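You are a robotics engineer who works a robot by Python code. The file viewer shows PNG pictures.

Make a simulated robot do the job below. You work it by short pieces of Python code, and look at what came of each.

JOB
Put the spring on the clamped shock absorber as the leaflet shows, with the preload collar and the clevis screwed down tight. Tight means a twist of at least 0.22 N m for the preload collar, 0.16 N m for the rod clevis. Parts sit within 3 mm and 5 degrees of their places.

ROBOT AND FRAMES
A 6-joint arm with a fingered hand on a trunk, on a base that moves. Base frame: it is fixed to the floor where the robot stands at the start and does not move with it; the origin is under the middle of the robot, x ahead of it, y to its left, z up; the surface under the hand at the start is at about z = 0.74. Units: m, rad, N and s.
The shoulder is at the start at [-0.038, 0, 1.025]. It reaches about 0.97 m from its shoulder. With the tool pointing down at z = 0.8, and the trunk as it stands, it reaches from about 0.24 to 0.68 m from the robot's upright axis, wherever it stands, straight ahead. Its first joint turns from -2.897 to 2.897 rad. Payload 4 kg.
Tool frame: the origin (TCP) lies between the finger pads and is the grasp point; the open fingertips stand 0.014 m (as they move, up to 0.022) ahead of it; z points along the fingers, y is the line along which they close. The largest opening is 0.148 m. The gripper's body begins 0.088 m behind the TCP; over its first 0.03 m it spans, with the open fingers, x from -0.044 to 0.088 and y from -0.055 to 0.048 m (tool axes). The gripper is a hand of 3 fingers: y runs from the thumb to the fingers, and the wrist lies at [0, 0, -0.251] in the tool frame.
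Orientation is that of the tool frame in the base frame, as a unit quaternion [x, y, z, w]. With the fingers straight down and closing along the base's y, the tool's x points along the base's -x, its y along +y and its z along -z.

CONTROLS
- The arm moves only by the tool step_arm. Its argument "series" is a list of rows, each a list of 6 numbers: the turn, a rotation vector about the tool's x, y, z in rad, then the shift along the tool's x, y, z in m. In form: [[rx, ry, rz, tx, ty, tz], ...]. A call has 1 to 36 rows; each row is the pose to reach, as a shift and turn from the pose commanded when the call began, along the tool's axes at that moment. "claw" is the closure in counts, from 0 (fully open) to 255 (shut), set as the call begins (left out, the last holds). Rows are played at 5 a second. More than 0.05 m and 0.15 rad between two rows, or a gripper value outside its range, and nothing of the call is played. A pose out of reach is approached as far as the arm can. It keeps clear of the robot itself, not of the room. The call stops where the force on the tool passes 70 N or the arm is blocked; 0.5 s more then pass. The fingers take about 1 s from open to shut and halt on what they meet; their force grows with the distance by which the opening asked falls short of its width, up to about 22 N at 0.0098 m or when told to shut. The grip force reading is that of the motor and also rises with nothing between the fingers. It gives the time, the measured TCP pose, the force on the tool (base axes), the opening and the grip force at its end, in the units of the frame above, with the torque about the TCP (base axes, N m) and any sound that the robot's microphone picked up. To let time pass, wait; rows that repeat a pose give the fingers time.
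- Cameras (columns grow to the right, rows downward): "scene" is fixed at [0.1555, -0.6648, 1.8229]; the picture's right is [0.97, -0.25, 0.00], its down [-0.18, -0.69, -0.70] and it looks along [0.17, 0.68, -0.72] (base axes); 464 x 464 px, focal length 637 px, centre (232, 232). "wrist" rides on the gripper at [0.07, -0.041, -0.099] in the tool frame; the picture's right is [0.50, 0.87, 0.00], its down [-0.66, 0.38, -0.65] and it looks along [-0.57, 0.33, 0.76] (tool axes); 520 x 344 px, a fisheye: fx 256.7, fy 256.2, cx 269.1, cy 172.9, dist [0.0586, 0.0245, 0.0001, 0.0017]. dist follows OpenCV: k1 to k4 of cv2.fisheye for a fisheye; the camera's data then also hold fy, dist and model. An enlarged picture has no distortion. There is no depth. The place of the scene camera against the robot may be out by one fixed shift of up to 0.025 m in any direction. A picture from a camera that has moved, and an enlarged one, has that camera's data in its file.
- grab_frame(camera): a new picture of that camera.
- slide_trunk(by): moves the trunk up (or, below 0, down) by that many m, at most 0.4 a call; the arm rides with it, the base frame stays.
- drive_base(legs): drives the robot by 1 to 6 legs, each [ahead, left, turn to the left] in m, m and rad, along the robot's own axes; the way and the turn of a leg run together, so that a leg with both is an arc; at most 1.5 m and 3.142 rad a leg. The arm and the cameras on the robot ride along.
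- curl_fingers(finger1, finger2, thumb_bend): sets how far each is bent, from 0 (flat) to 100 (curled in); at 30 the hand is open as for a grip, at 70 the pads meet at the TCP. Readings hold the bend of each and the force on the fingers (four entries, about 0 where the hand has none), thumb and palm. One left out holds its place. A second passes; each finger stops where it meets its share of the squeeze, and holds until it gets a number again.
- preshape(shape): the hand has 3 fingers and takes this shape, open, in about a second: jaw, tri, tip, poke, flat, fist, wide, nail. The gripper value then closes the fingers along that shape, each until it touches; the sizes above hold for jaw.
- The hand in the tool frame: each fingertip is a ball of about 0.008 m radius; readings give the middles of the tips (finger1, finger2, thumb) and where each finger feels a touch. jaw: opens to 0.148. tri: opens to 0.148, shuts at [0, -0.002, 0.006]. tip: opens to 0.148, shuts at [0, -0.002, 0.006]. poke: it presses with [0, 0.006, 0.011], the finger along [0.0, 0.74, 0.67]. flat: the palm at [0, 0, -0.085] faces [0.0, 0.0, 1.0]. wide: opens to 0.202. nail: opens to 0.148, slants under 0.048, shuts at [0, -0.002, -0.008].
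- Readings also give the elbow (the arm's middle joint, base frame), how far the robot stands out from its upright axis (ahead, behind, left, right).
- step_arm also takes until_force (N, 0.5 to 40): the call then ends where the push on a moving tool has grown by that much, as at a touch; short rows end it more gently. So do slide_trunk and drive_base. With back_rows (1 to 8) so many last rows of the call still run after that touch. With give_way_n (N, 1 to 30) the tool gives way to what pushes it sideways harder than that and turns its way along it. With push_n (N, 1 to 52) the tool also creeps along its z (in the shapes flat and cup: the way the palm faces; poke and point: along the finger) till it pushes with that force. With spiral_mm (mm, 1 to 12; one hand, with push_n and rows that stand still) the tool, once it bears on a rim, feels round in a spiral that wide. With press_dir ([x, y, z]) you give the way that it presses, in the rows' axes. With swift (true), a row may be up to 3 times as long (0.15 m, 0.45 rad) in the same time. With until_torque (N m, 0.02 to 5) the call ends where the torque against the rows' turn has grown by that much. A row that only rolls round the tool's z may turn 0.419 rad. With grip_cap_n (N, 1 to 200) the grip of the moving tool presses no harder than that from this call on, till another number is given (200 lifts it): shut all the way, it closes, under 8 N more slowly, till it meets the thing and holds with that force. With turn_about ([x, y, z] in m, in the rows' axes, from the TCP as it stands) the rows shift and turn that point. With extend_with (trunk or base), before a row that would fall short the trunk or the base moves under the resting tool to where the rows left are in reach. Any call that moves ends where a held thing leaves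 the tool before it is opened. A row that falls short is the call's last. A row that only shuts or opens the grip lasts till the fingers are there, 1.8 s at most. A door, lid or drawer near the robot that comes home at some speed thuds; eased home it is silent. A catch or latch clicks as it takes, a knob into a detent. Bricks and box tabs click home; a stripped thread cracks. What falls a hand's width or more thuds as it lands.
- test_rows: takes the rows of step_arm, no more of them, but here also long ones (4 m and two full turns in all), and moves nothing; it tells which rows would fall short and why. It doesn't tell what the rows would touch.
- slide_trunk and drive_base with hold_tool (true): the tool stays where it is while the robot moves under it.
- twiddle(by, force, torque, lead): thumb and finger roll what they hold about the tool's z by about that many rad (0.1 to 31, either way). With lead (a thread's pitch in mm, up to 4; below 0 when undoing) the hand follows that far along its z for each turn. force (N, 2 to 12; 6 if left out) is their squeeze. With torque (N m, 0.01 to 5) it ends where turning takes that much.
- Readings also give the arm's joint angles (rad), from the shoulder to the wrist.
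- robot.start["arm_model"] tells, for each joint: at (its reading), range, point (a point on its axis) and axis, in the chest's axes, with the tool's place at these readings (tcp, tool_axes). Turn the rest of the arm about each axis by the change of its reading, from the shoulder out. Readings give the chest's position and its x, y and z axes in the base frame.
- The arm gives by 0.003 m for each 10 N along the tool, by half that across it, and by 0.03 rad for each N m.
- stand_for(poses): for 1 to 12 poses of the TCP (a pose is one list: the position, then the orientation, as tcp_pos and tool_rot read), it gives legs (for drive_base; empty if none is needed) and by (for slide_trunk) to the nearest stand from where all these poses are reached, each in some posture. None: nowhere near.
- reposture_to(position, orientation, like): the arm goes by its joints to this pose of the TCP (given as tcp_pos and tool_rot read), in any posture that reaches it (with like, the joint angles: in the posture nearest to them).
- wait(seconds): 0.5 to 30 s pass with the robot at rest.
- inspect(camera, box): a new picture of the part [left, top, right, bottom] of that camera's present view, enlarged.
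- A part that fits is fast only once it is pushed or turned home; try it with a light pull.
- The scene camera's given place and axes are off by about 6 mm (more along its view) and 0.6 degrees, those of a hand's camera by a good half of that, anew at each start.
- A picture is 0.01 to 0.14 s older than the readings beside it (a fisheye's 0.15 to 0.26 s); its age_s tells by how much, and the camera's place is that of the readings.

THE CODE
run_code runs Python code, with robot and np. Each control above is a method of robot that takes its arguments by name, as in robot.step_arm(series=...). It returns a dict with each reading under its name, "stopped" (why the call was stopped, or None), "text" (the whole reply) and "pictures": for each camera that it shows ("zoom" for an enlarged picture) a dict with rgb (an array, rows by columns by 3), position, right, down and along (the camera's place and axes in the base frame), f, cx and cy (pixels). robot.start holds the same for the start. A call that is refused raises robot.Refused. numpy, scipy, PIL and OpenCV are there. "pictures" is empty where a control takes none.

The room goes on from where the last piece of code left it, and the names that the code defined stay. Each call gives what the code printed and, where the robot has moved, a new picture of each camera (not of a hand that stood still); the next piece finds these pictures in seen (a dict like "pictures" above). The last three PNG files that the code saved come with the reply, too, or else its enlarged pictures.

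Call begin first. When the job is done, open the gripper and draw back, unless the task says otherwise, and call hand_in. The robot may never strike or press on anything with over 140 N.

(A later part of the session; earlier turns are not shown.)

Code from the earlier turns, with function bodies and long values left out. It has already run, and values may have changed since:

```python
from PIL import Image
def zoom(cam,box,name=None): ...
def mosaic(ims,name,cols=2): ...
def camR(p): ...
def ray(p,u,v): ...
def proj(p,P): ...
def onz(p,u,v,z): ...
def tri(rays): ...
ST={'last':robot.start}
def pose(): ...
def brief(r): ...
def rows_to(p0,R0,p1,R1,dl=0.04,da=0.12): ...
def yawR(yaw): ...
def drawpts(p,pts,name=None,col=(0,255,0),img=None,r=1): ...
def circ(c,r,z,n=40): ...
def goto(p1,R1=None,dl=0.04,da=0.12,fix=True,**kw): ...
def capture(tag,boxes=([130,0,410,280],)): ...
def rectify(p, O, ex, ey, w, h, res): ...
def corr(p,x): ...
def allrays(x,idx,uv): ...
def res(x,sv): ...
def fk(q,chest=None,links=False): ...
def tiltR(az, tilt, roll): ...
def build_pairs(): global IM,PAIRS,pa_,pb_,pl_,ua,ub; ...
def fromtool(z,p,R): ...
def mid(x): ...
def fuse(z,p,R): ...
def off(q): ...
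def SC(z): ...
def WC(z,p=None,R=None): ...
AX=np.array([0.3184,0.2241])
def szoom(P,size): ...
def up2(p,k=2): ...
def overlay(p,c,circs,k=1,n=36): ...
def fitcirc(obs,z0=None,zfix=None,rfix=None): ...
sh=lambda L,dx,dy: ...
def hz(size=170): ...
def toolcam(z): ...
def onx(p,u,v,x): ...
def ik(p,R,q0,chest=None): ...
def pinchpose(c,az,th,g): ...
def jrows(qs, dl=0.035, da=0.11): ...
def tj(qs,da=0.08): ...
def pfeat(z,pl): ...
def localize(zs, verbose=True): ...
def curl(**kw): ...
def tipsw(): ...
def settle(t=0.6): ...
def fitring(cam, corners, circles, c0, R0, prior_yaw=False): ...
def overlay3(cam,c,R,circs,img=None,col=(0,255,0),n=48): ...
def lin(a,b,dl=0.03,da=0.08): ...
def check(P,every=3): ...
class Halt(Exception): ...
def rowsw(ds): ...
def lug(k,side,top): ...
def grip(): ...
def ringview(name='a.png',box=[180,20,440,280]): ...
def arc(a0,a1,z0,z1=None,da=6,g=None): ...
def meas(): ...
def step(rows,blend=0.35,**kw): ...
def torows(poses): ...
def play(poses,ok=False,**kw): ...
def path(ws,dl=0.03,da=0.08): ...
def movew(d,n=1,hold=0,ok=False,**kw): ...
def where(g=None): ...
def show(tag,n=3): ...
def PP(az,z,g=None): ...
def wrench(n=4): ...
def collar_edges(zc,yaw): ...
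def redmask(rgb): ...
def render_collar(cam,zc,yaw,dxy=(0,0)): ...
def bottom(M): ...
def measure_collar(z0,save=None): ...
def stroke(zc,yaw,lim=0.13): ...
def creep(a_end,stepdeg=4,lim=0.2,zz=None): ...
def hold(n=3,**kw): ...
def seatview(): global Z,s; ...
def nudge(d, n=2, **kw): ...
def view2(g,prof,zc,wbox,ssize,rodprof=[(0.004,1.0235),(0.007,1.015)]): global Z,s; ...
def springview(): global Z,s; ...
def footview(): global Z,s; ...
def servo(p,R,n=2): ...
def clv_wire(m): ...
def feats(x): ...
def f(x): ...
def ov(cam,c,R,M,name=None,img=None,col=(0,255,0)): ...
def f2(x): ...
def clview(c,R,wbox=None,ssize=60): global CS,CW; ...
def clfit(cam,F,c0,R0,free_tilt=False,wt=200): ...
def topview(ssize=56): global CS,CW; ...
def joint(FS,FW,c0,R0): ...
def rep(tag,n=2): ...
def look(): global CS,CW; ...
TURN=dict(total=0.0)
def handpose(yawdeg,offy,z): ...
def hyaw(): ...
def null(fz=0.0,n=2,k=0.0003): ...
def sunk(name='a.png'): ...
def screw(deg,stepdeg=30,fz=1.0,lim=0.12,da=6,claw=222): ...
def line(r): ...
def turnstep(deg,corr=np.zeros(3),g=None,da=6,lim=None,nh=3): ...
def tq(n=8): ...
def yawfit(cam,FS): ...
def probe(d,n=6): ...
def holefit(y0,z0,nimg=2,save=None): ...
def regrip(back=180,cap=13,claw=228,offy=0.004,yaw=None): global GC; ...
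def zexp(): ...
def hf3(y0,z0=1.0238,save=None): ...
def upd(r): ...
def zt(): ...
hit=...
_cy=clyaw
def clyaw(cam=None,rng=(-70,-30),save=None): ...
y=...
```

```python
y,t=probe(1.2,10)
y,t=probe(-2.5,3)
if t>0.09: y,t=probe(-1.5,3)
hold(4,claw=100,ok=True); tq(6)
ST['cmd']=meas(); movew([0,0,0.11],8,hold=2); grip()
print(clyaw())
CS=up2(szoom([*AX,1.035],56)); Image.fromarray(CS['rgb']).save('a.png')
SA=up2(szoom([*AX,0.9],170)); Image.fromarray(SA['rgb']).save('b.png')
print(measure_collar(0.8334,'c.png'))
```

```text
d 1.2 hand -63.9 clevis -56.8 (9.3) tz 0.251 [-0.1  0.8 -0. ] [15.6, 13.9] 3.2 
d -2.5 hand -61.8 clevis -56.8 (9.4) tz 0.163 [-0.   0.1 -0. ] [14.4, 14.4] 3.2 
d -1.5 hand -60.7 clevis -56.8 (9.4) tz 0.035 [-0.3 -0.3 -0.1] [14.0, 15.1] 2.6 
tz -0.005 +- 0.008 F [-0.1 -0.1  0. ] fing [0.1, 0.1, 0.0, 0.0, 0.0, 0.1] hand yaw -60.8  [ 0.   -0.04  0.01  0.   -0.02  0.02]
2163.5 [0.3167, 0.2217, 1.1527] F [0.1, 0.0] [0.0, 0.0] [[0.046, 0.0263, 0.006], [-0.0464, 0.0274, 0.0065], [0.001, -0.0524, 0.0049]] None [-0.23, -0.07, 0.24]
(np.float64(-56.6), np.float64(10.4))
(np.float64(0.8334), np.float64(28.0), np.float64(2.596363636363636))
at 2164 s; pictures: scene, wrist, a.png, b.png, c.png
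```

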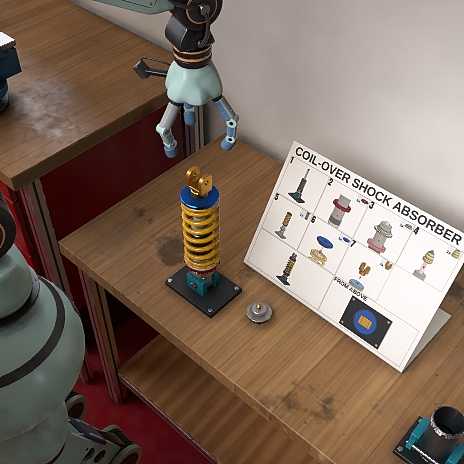

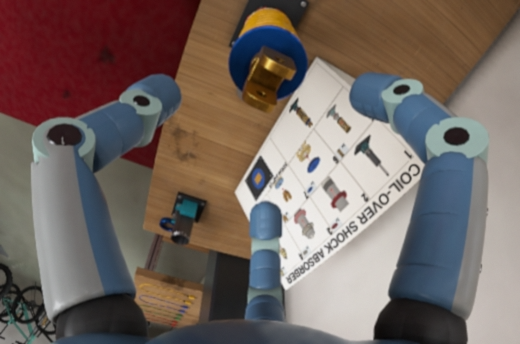

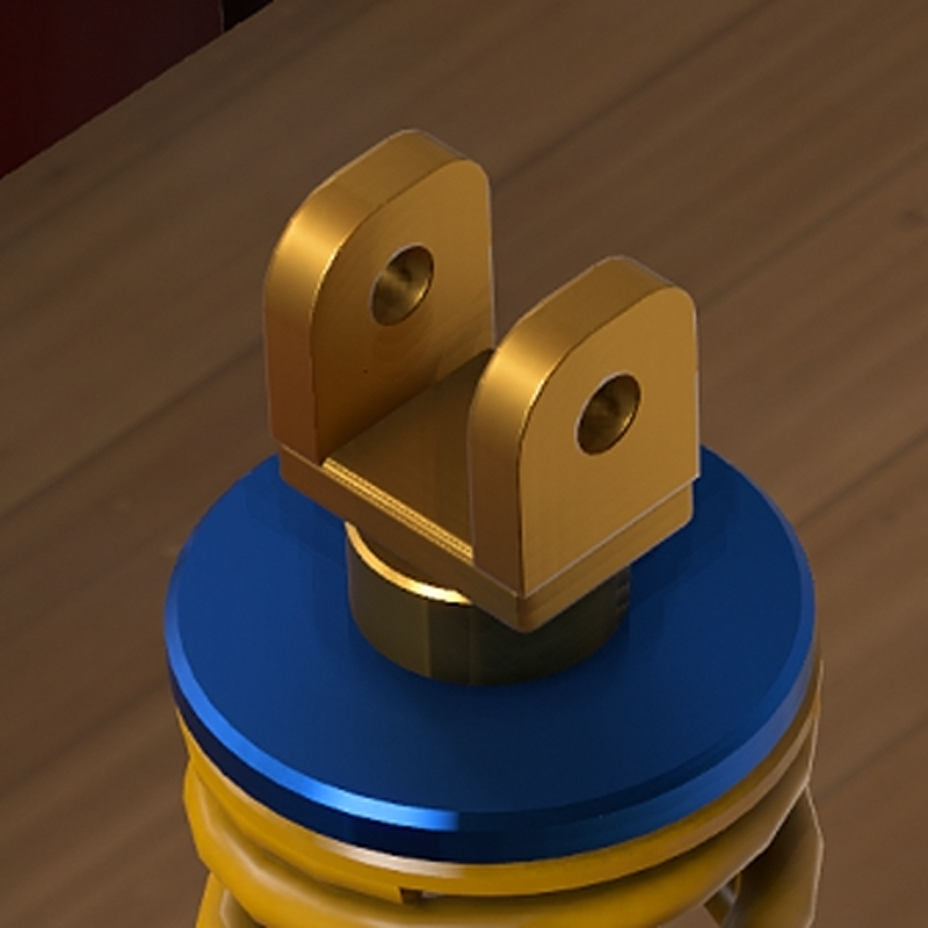

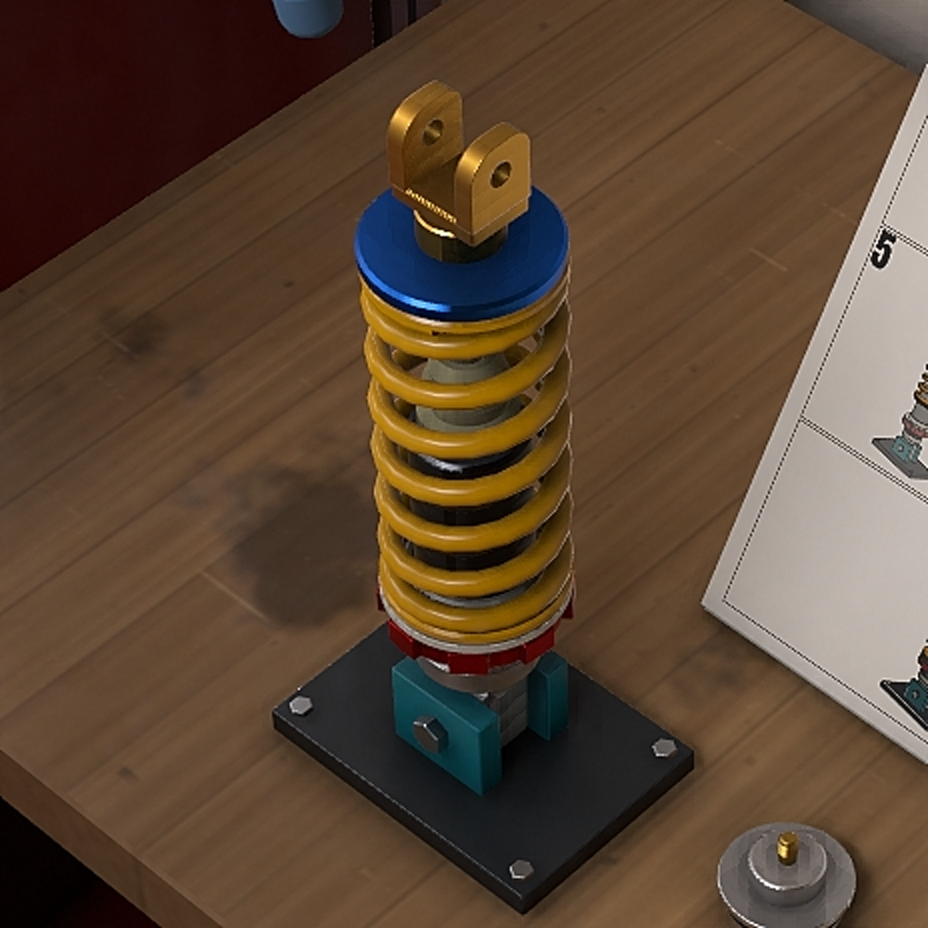

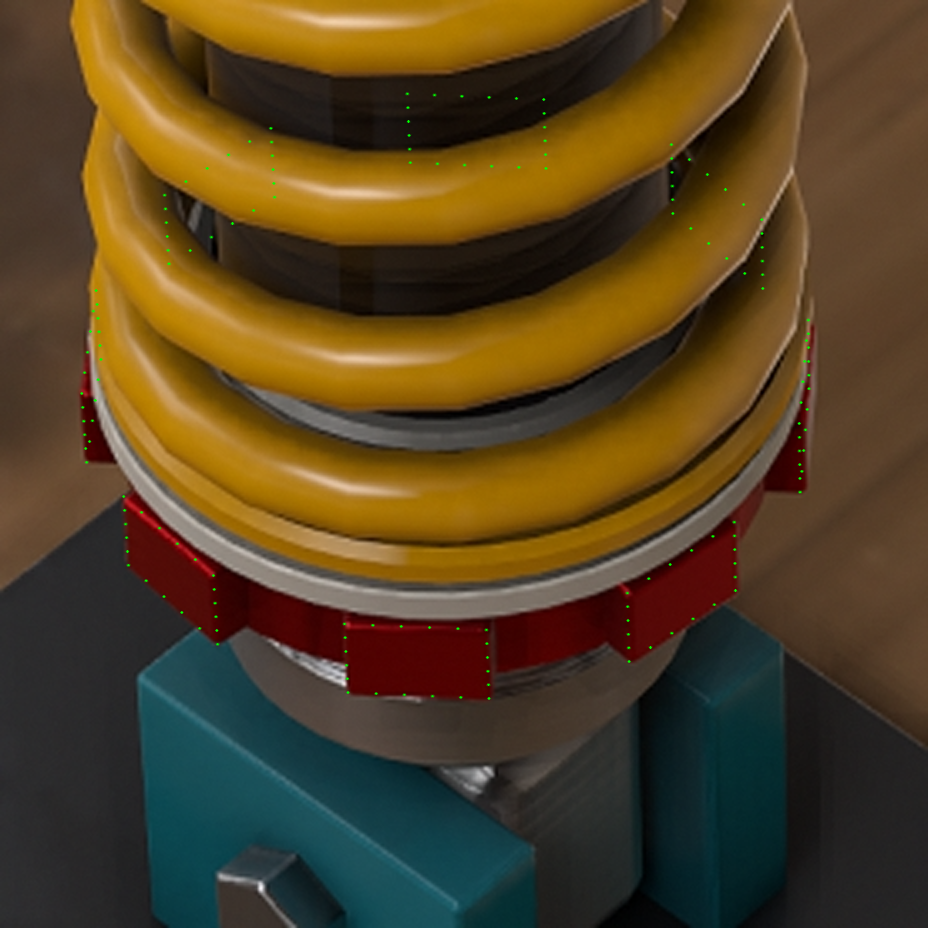

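```python
p,R=ST['cmd']
P=path([(p+[0,0,0.03],R),(p+[0.0,-0.12,0.04],R)],dl=0.025); print(robot.test_rows(series=torows(P))['text']); check(P,3)
play(P,claw=0); settle(2.0); grip()
now=robot.grab_frame(camera='scene')['pictures']['scene']['rgb']
st=robot.start['pictures']['scene']['rgb']
Image.fromarray(np.hstack([st,now])).resize((1856,928),Image.LANCZOS).save('a.png'); print(clyaw())
```

```text
every row is in reach
fingertips at the last pose, as now bent (base frame): [[0.316, 0.157, 1.186], [0.362, 0.077, 1.186], [0.269, 0.078, 1.187]]
0 [0.315 0.223 1.167] [ 0.35 -0.02  1.94  0.04  1.14 -0.24] 0.0 arm-rod 0.283
3 [0.315 0.175 1.186] [ 0.48 -0.06  1.93  0.05  1.19 -0.37] 0.0 arm-rod 0.306
6 [0.315 0.103 1.192] [ 0.69 -0.08  1.94  0.07  1.2  -0.58] 0.0 arm-rod 0.331
2167.4 [0.3152, 0.1026, 1.1898] F [0.1, 0.0] [0.0, 0.1] [[0.0708, 0.0404, 0.0068], [-0.0711, 0.0403, 0.0063], [-0.0004, -0.0818, 0.0065]] None [0.04, 0.2, -0.27]
(np.float64(-56.6), np.float64(10.5))
at 2167 s; pictures: scene, wrist, a.png
```

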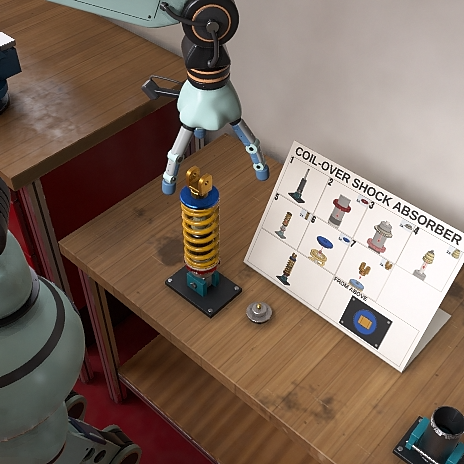

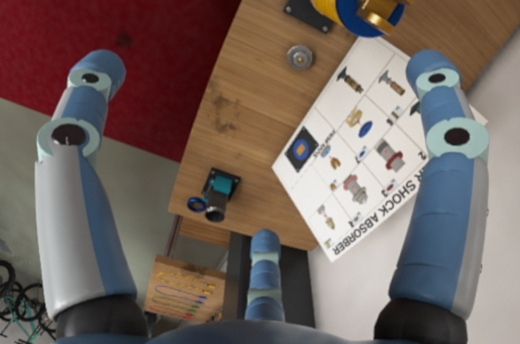

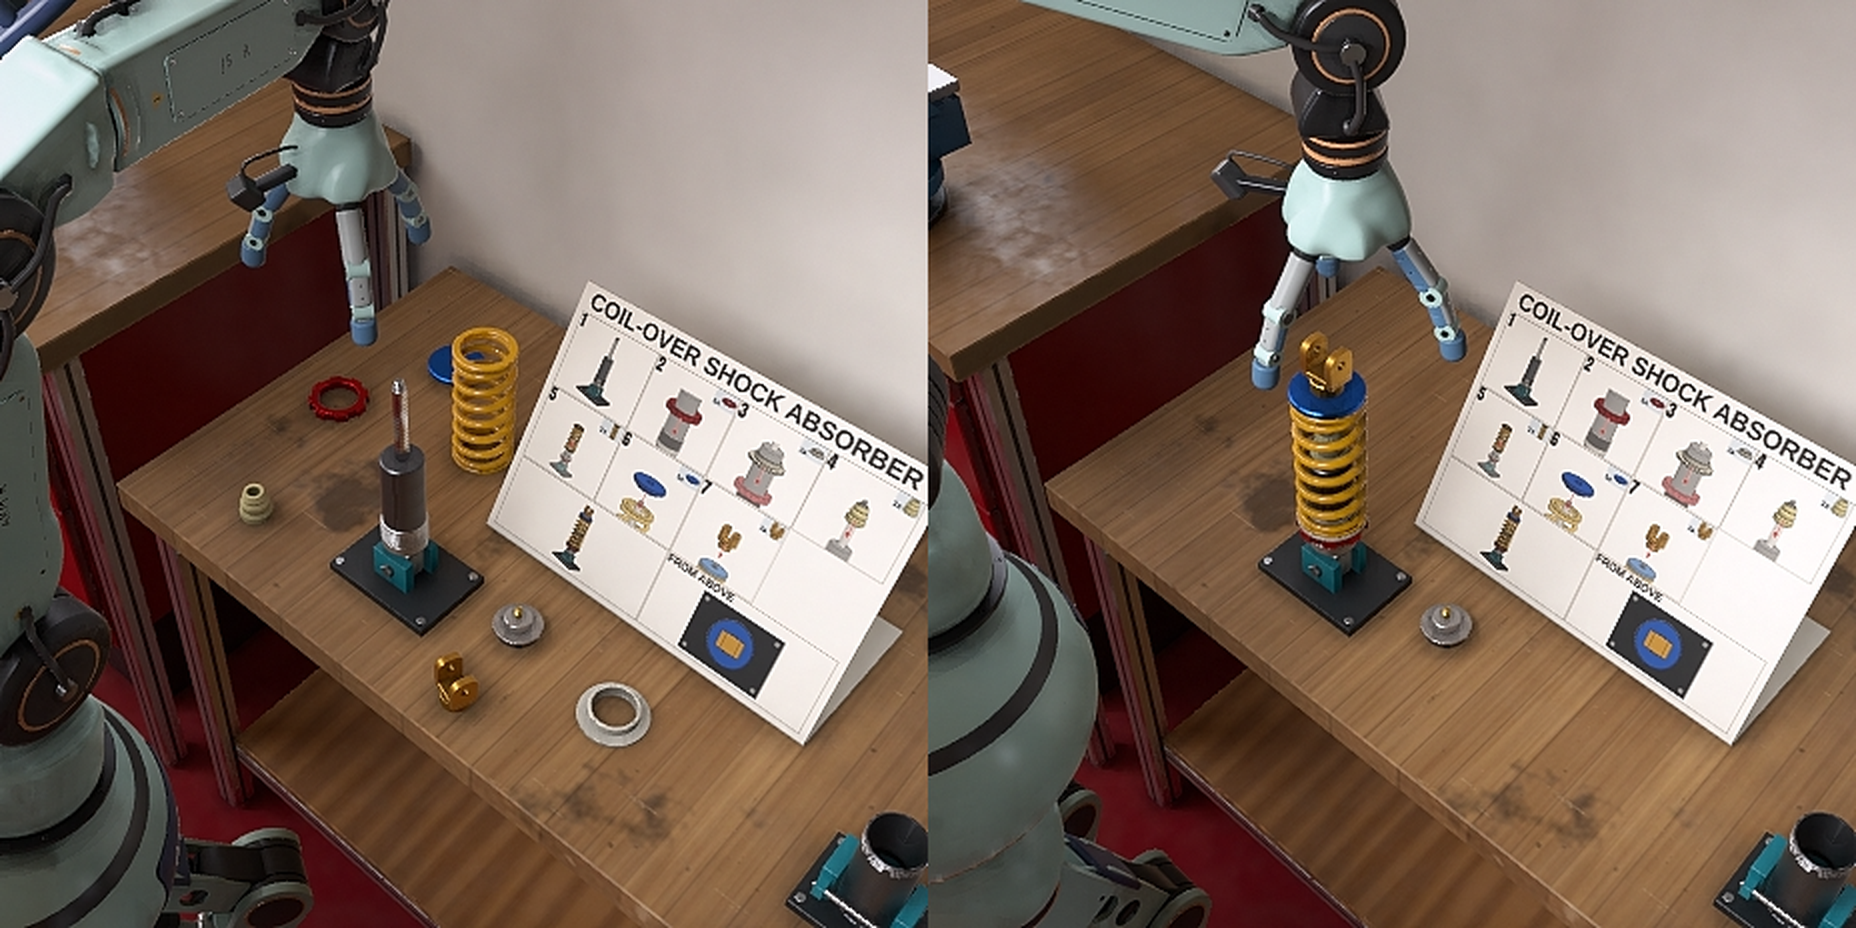

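Request:
hand_in()

```text
Handed in.
```

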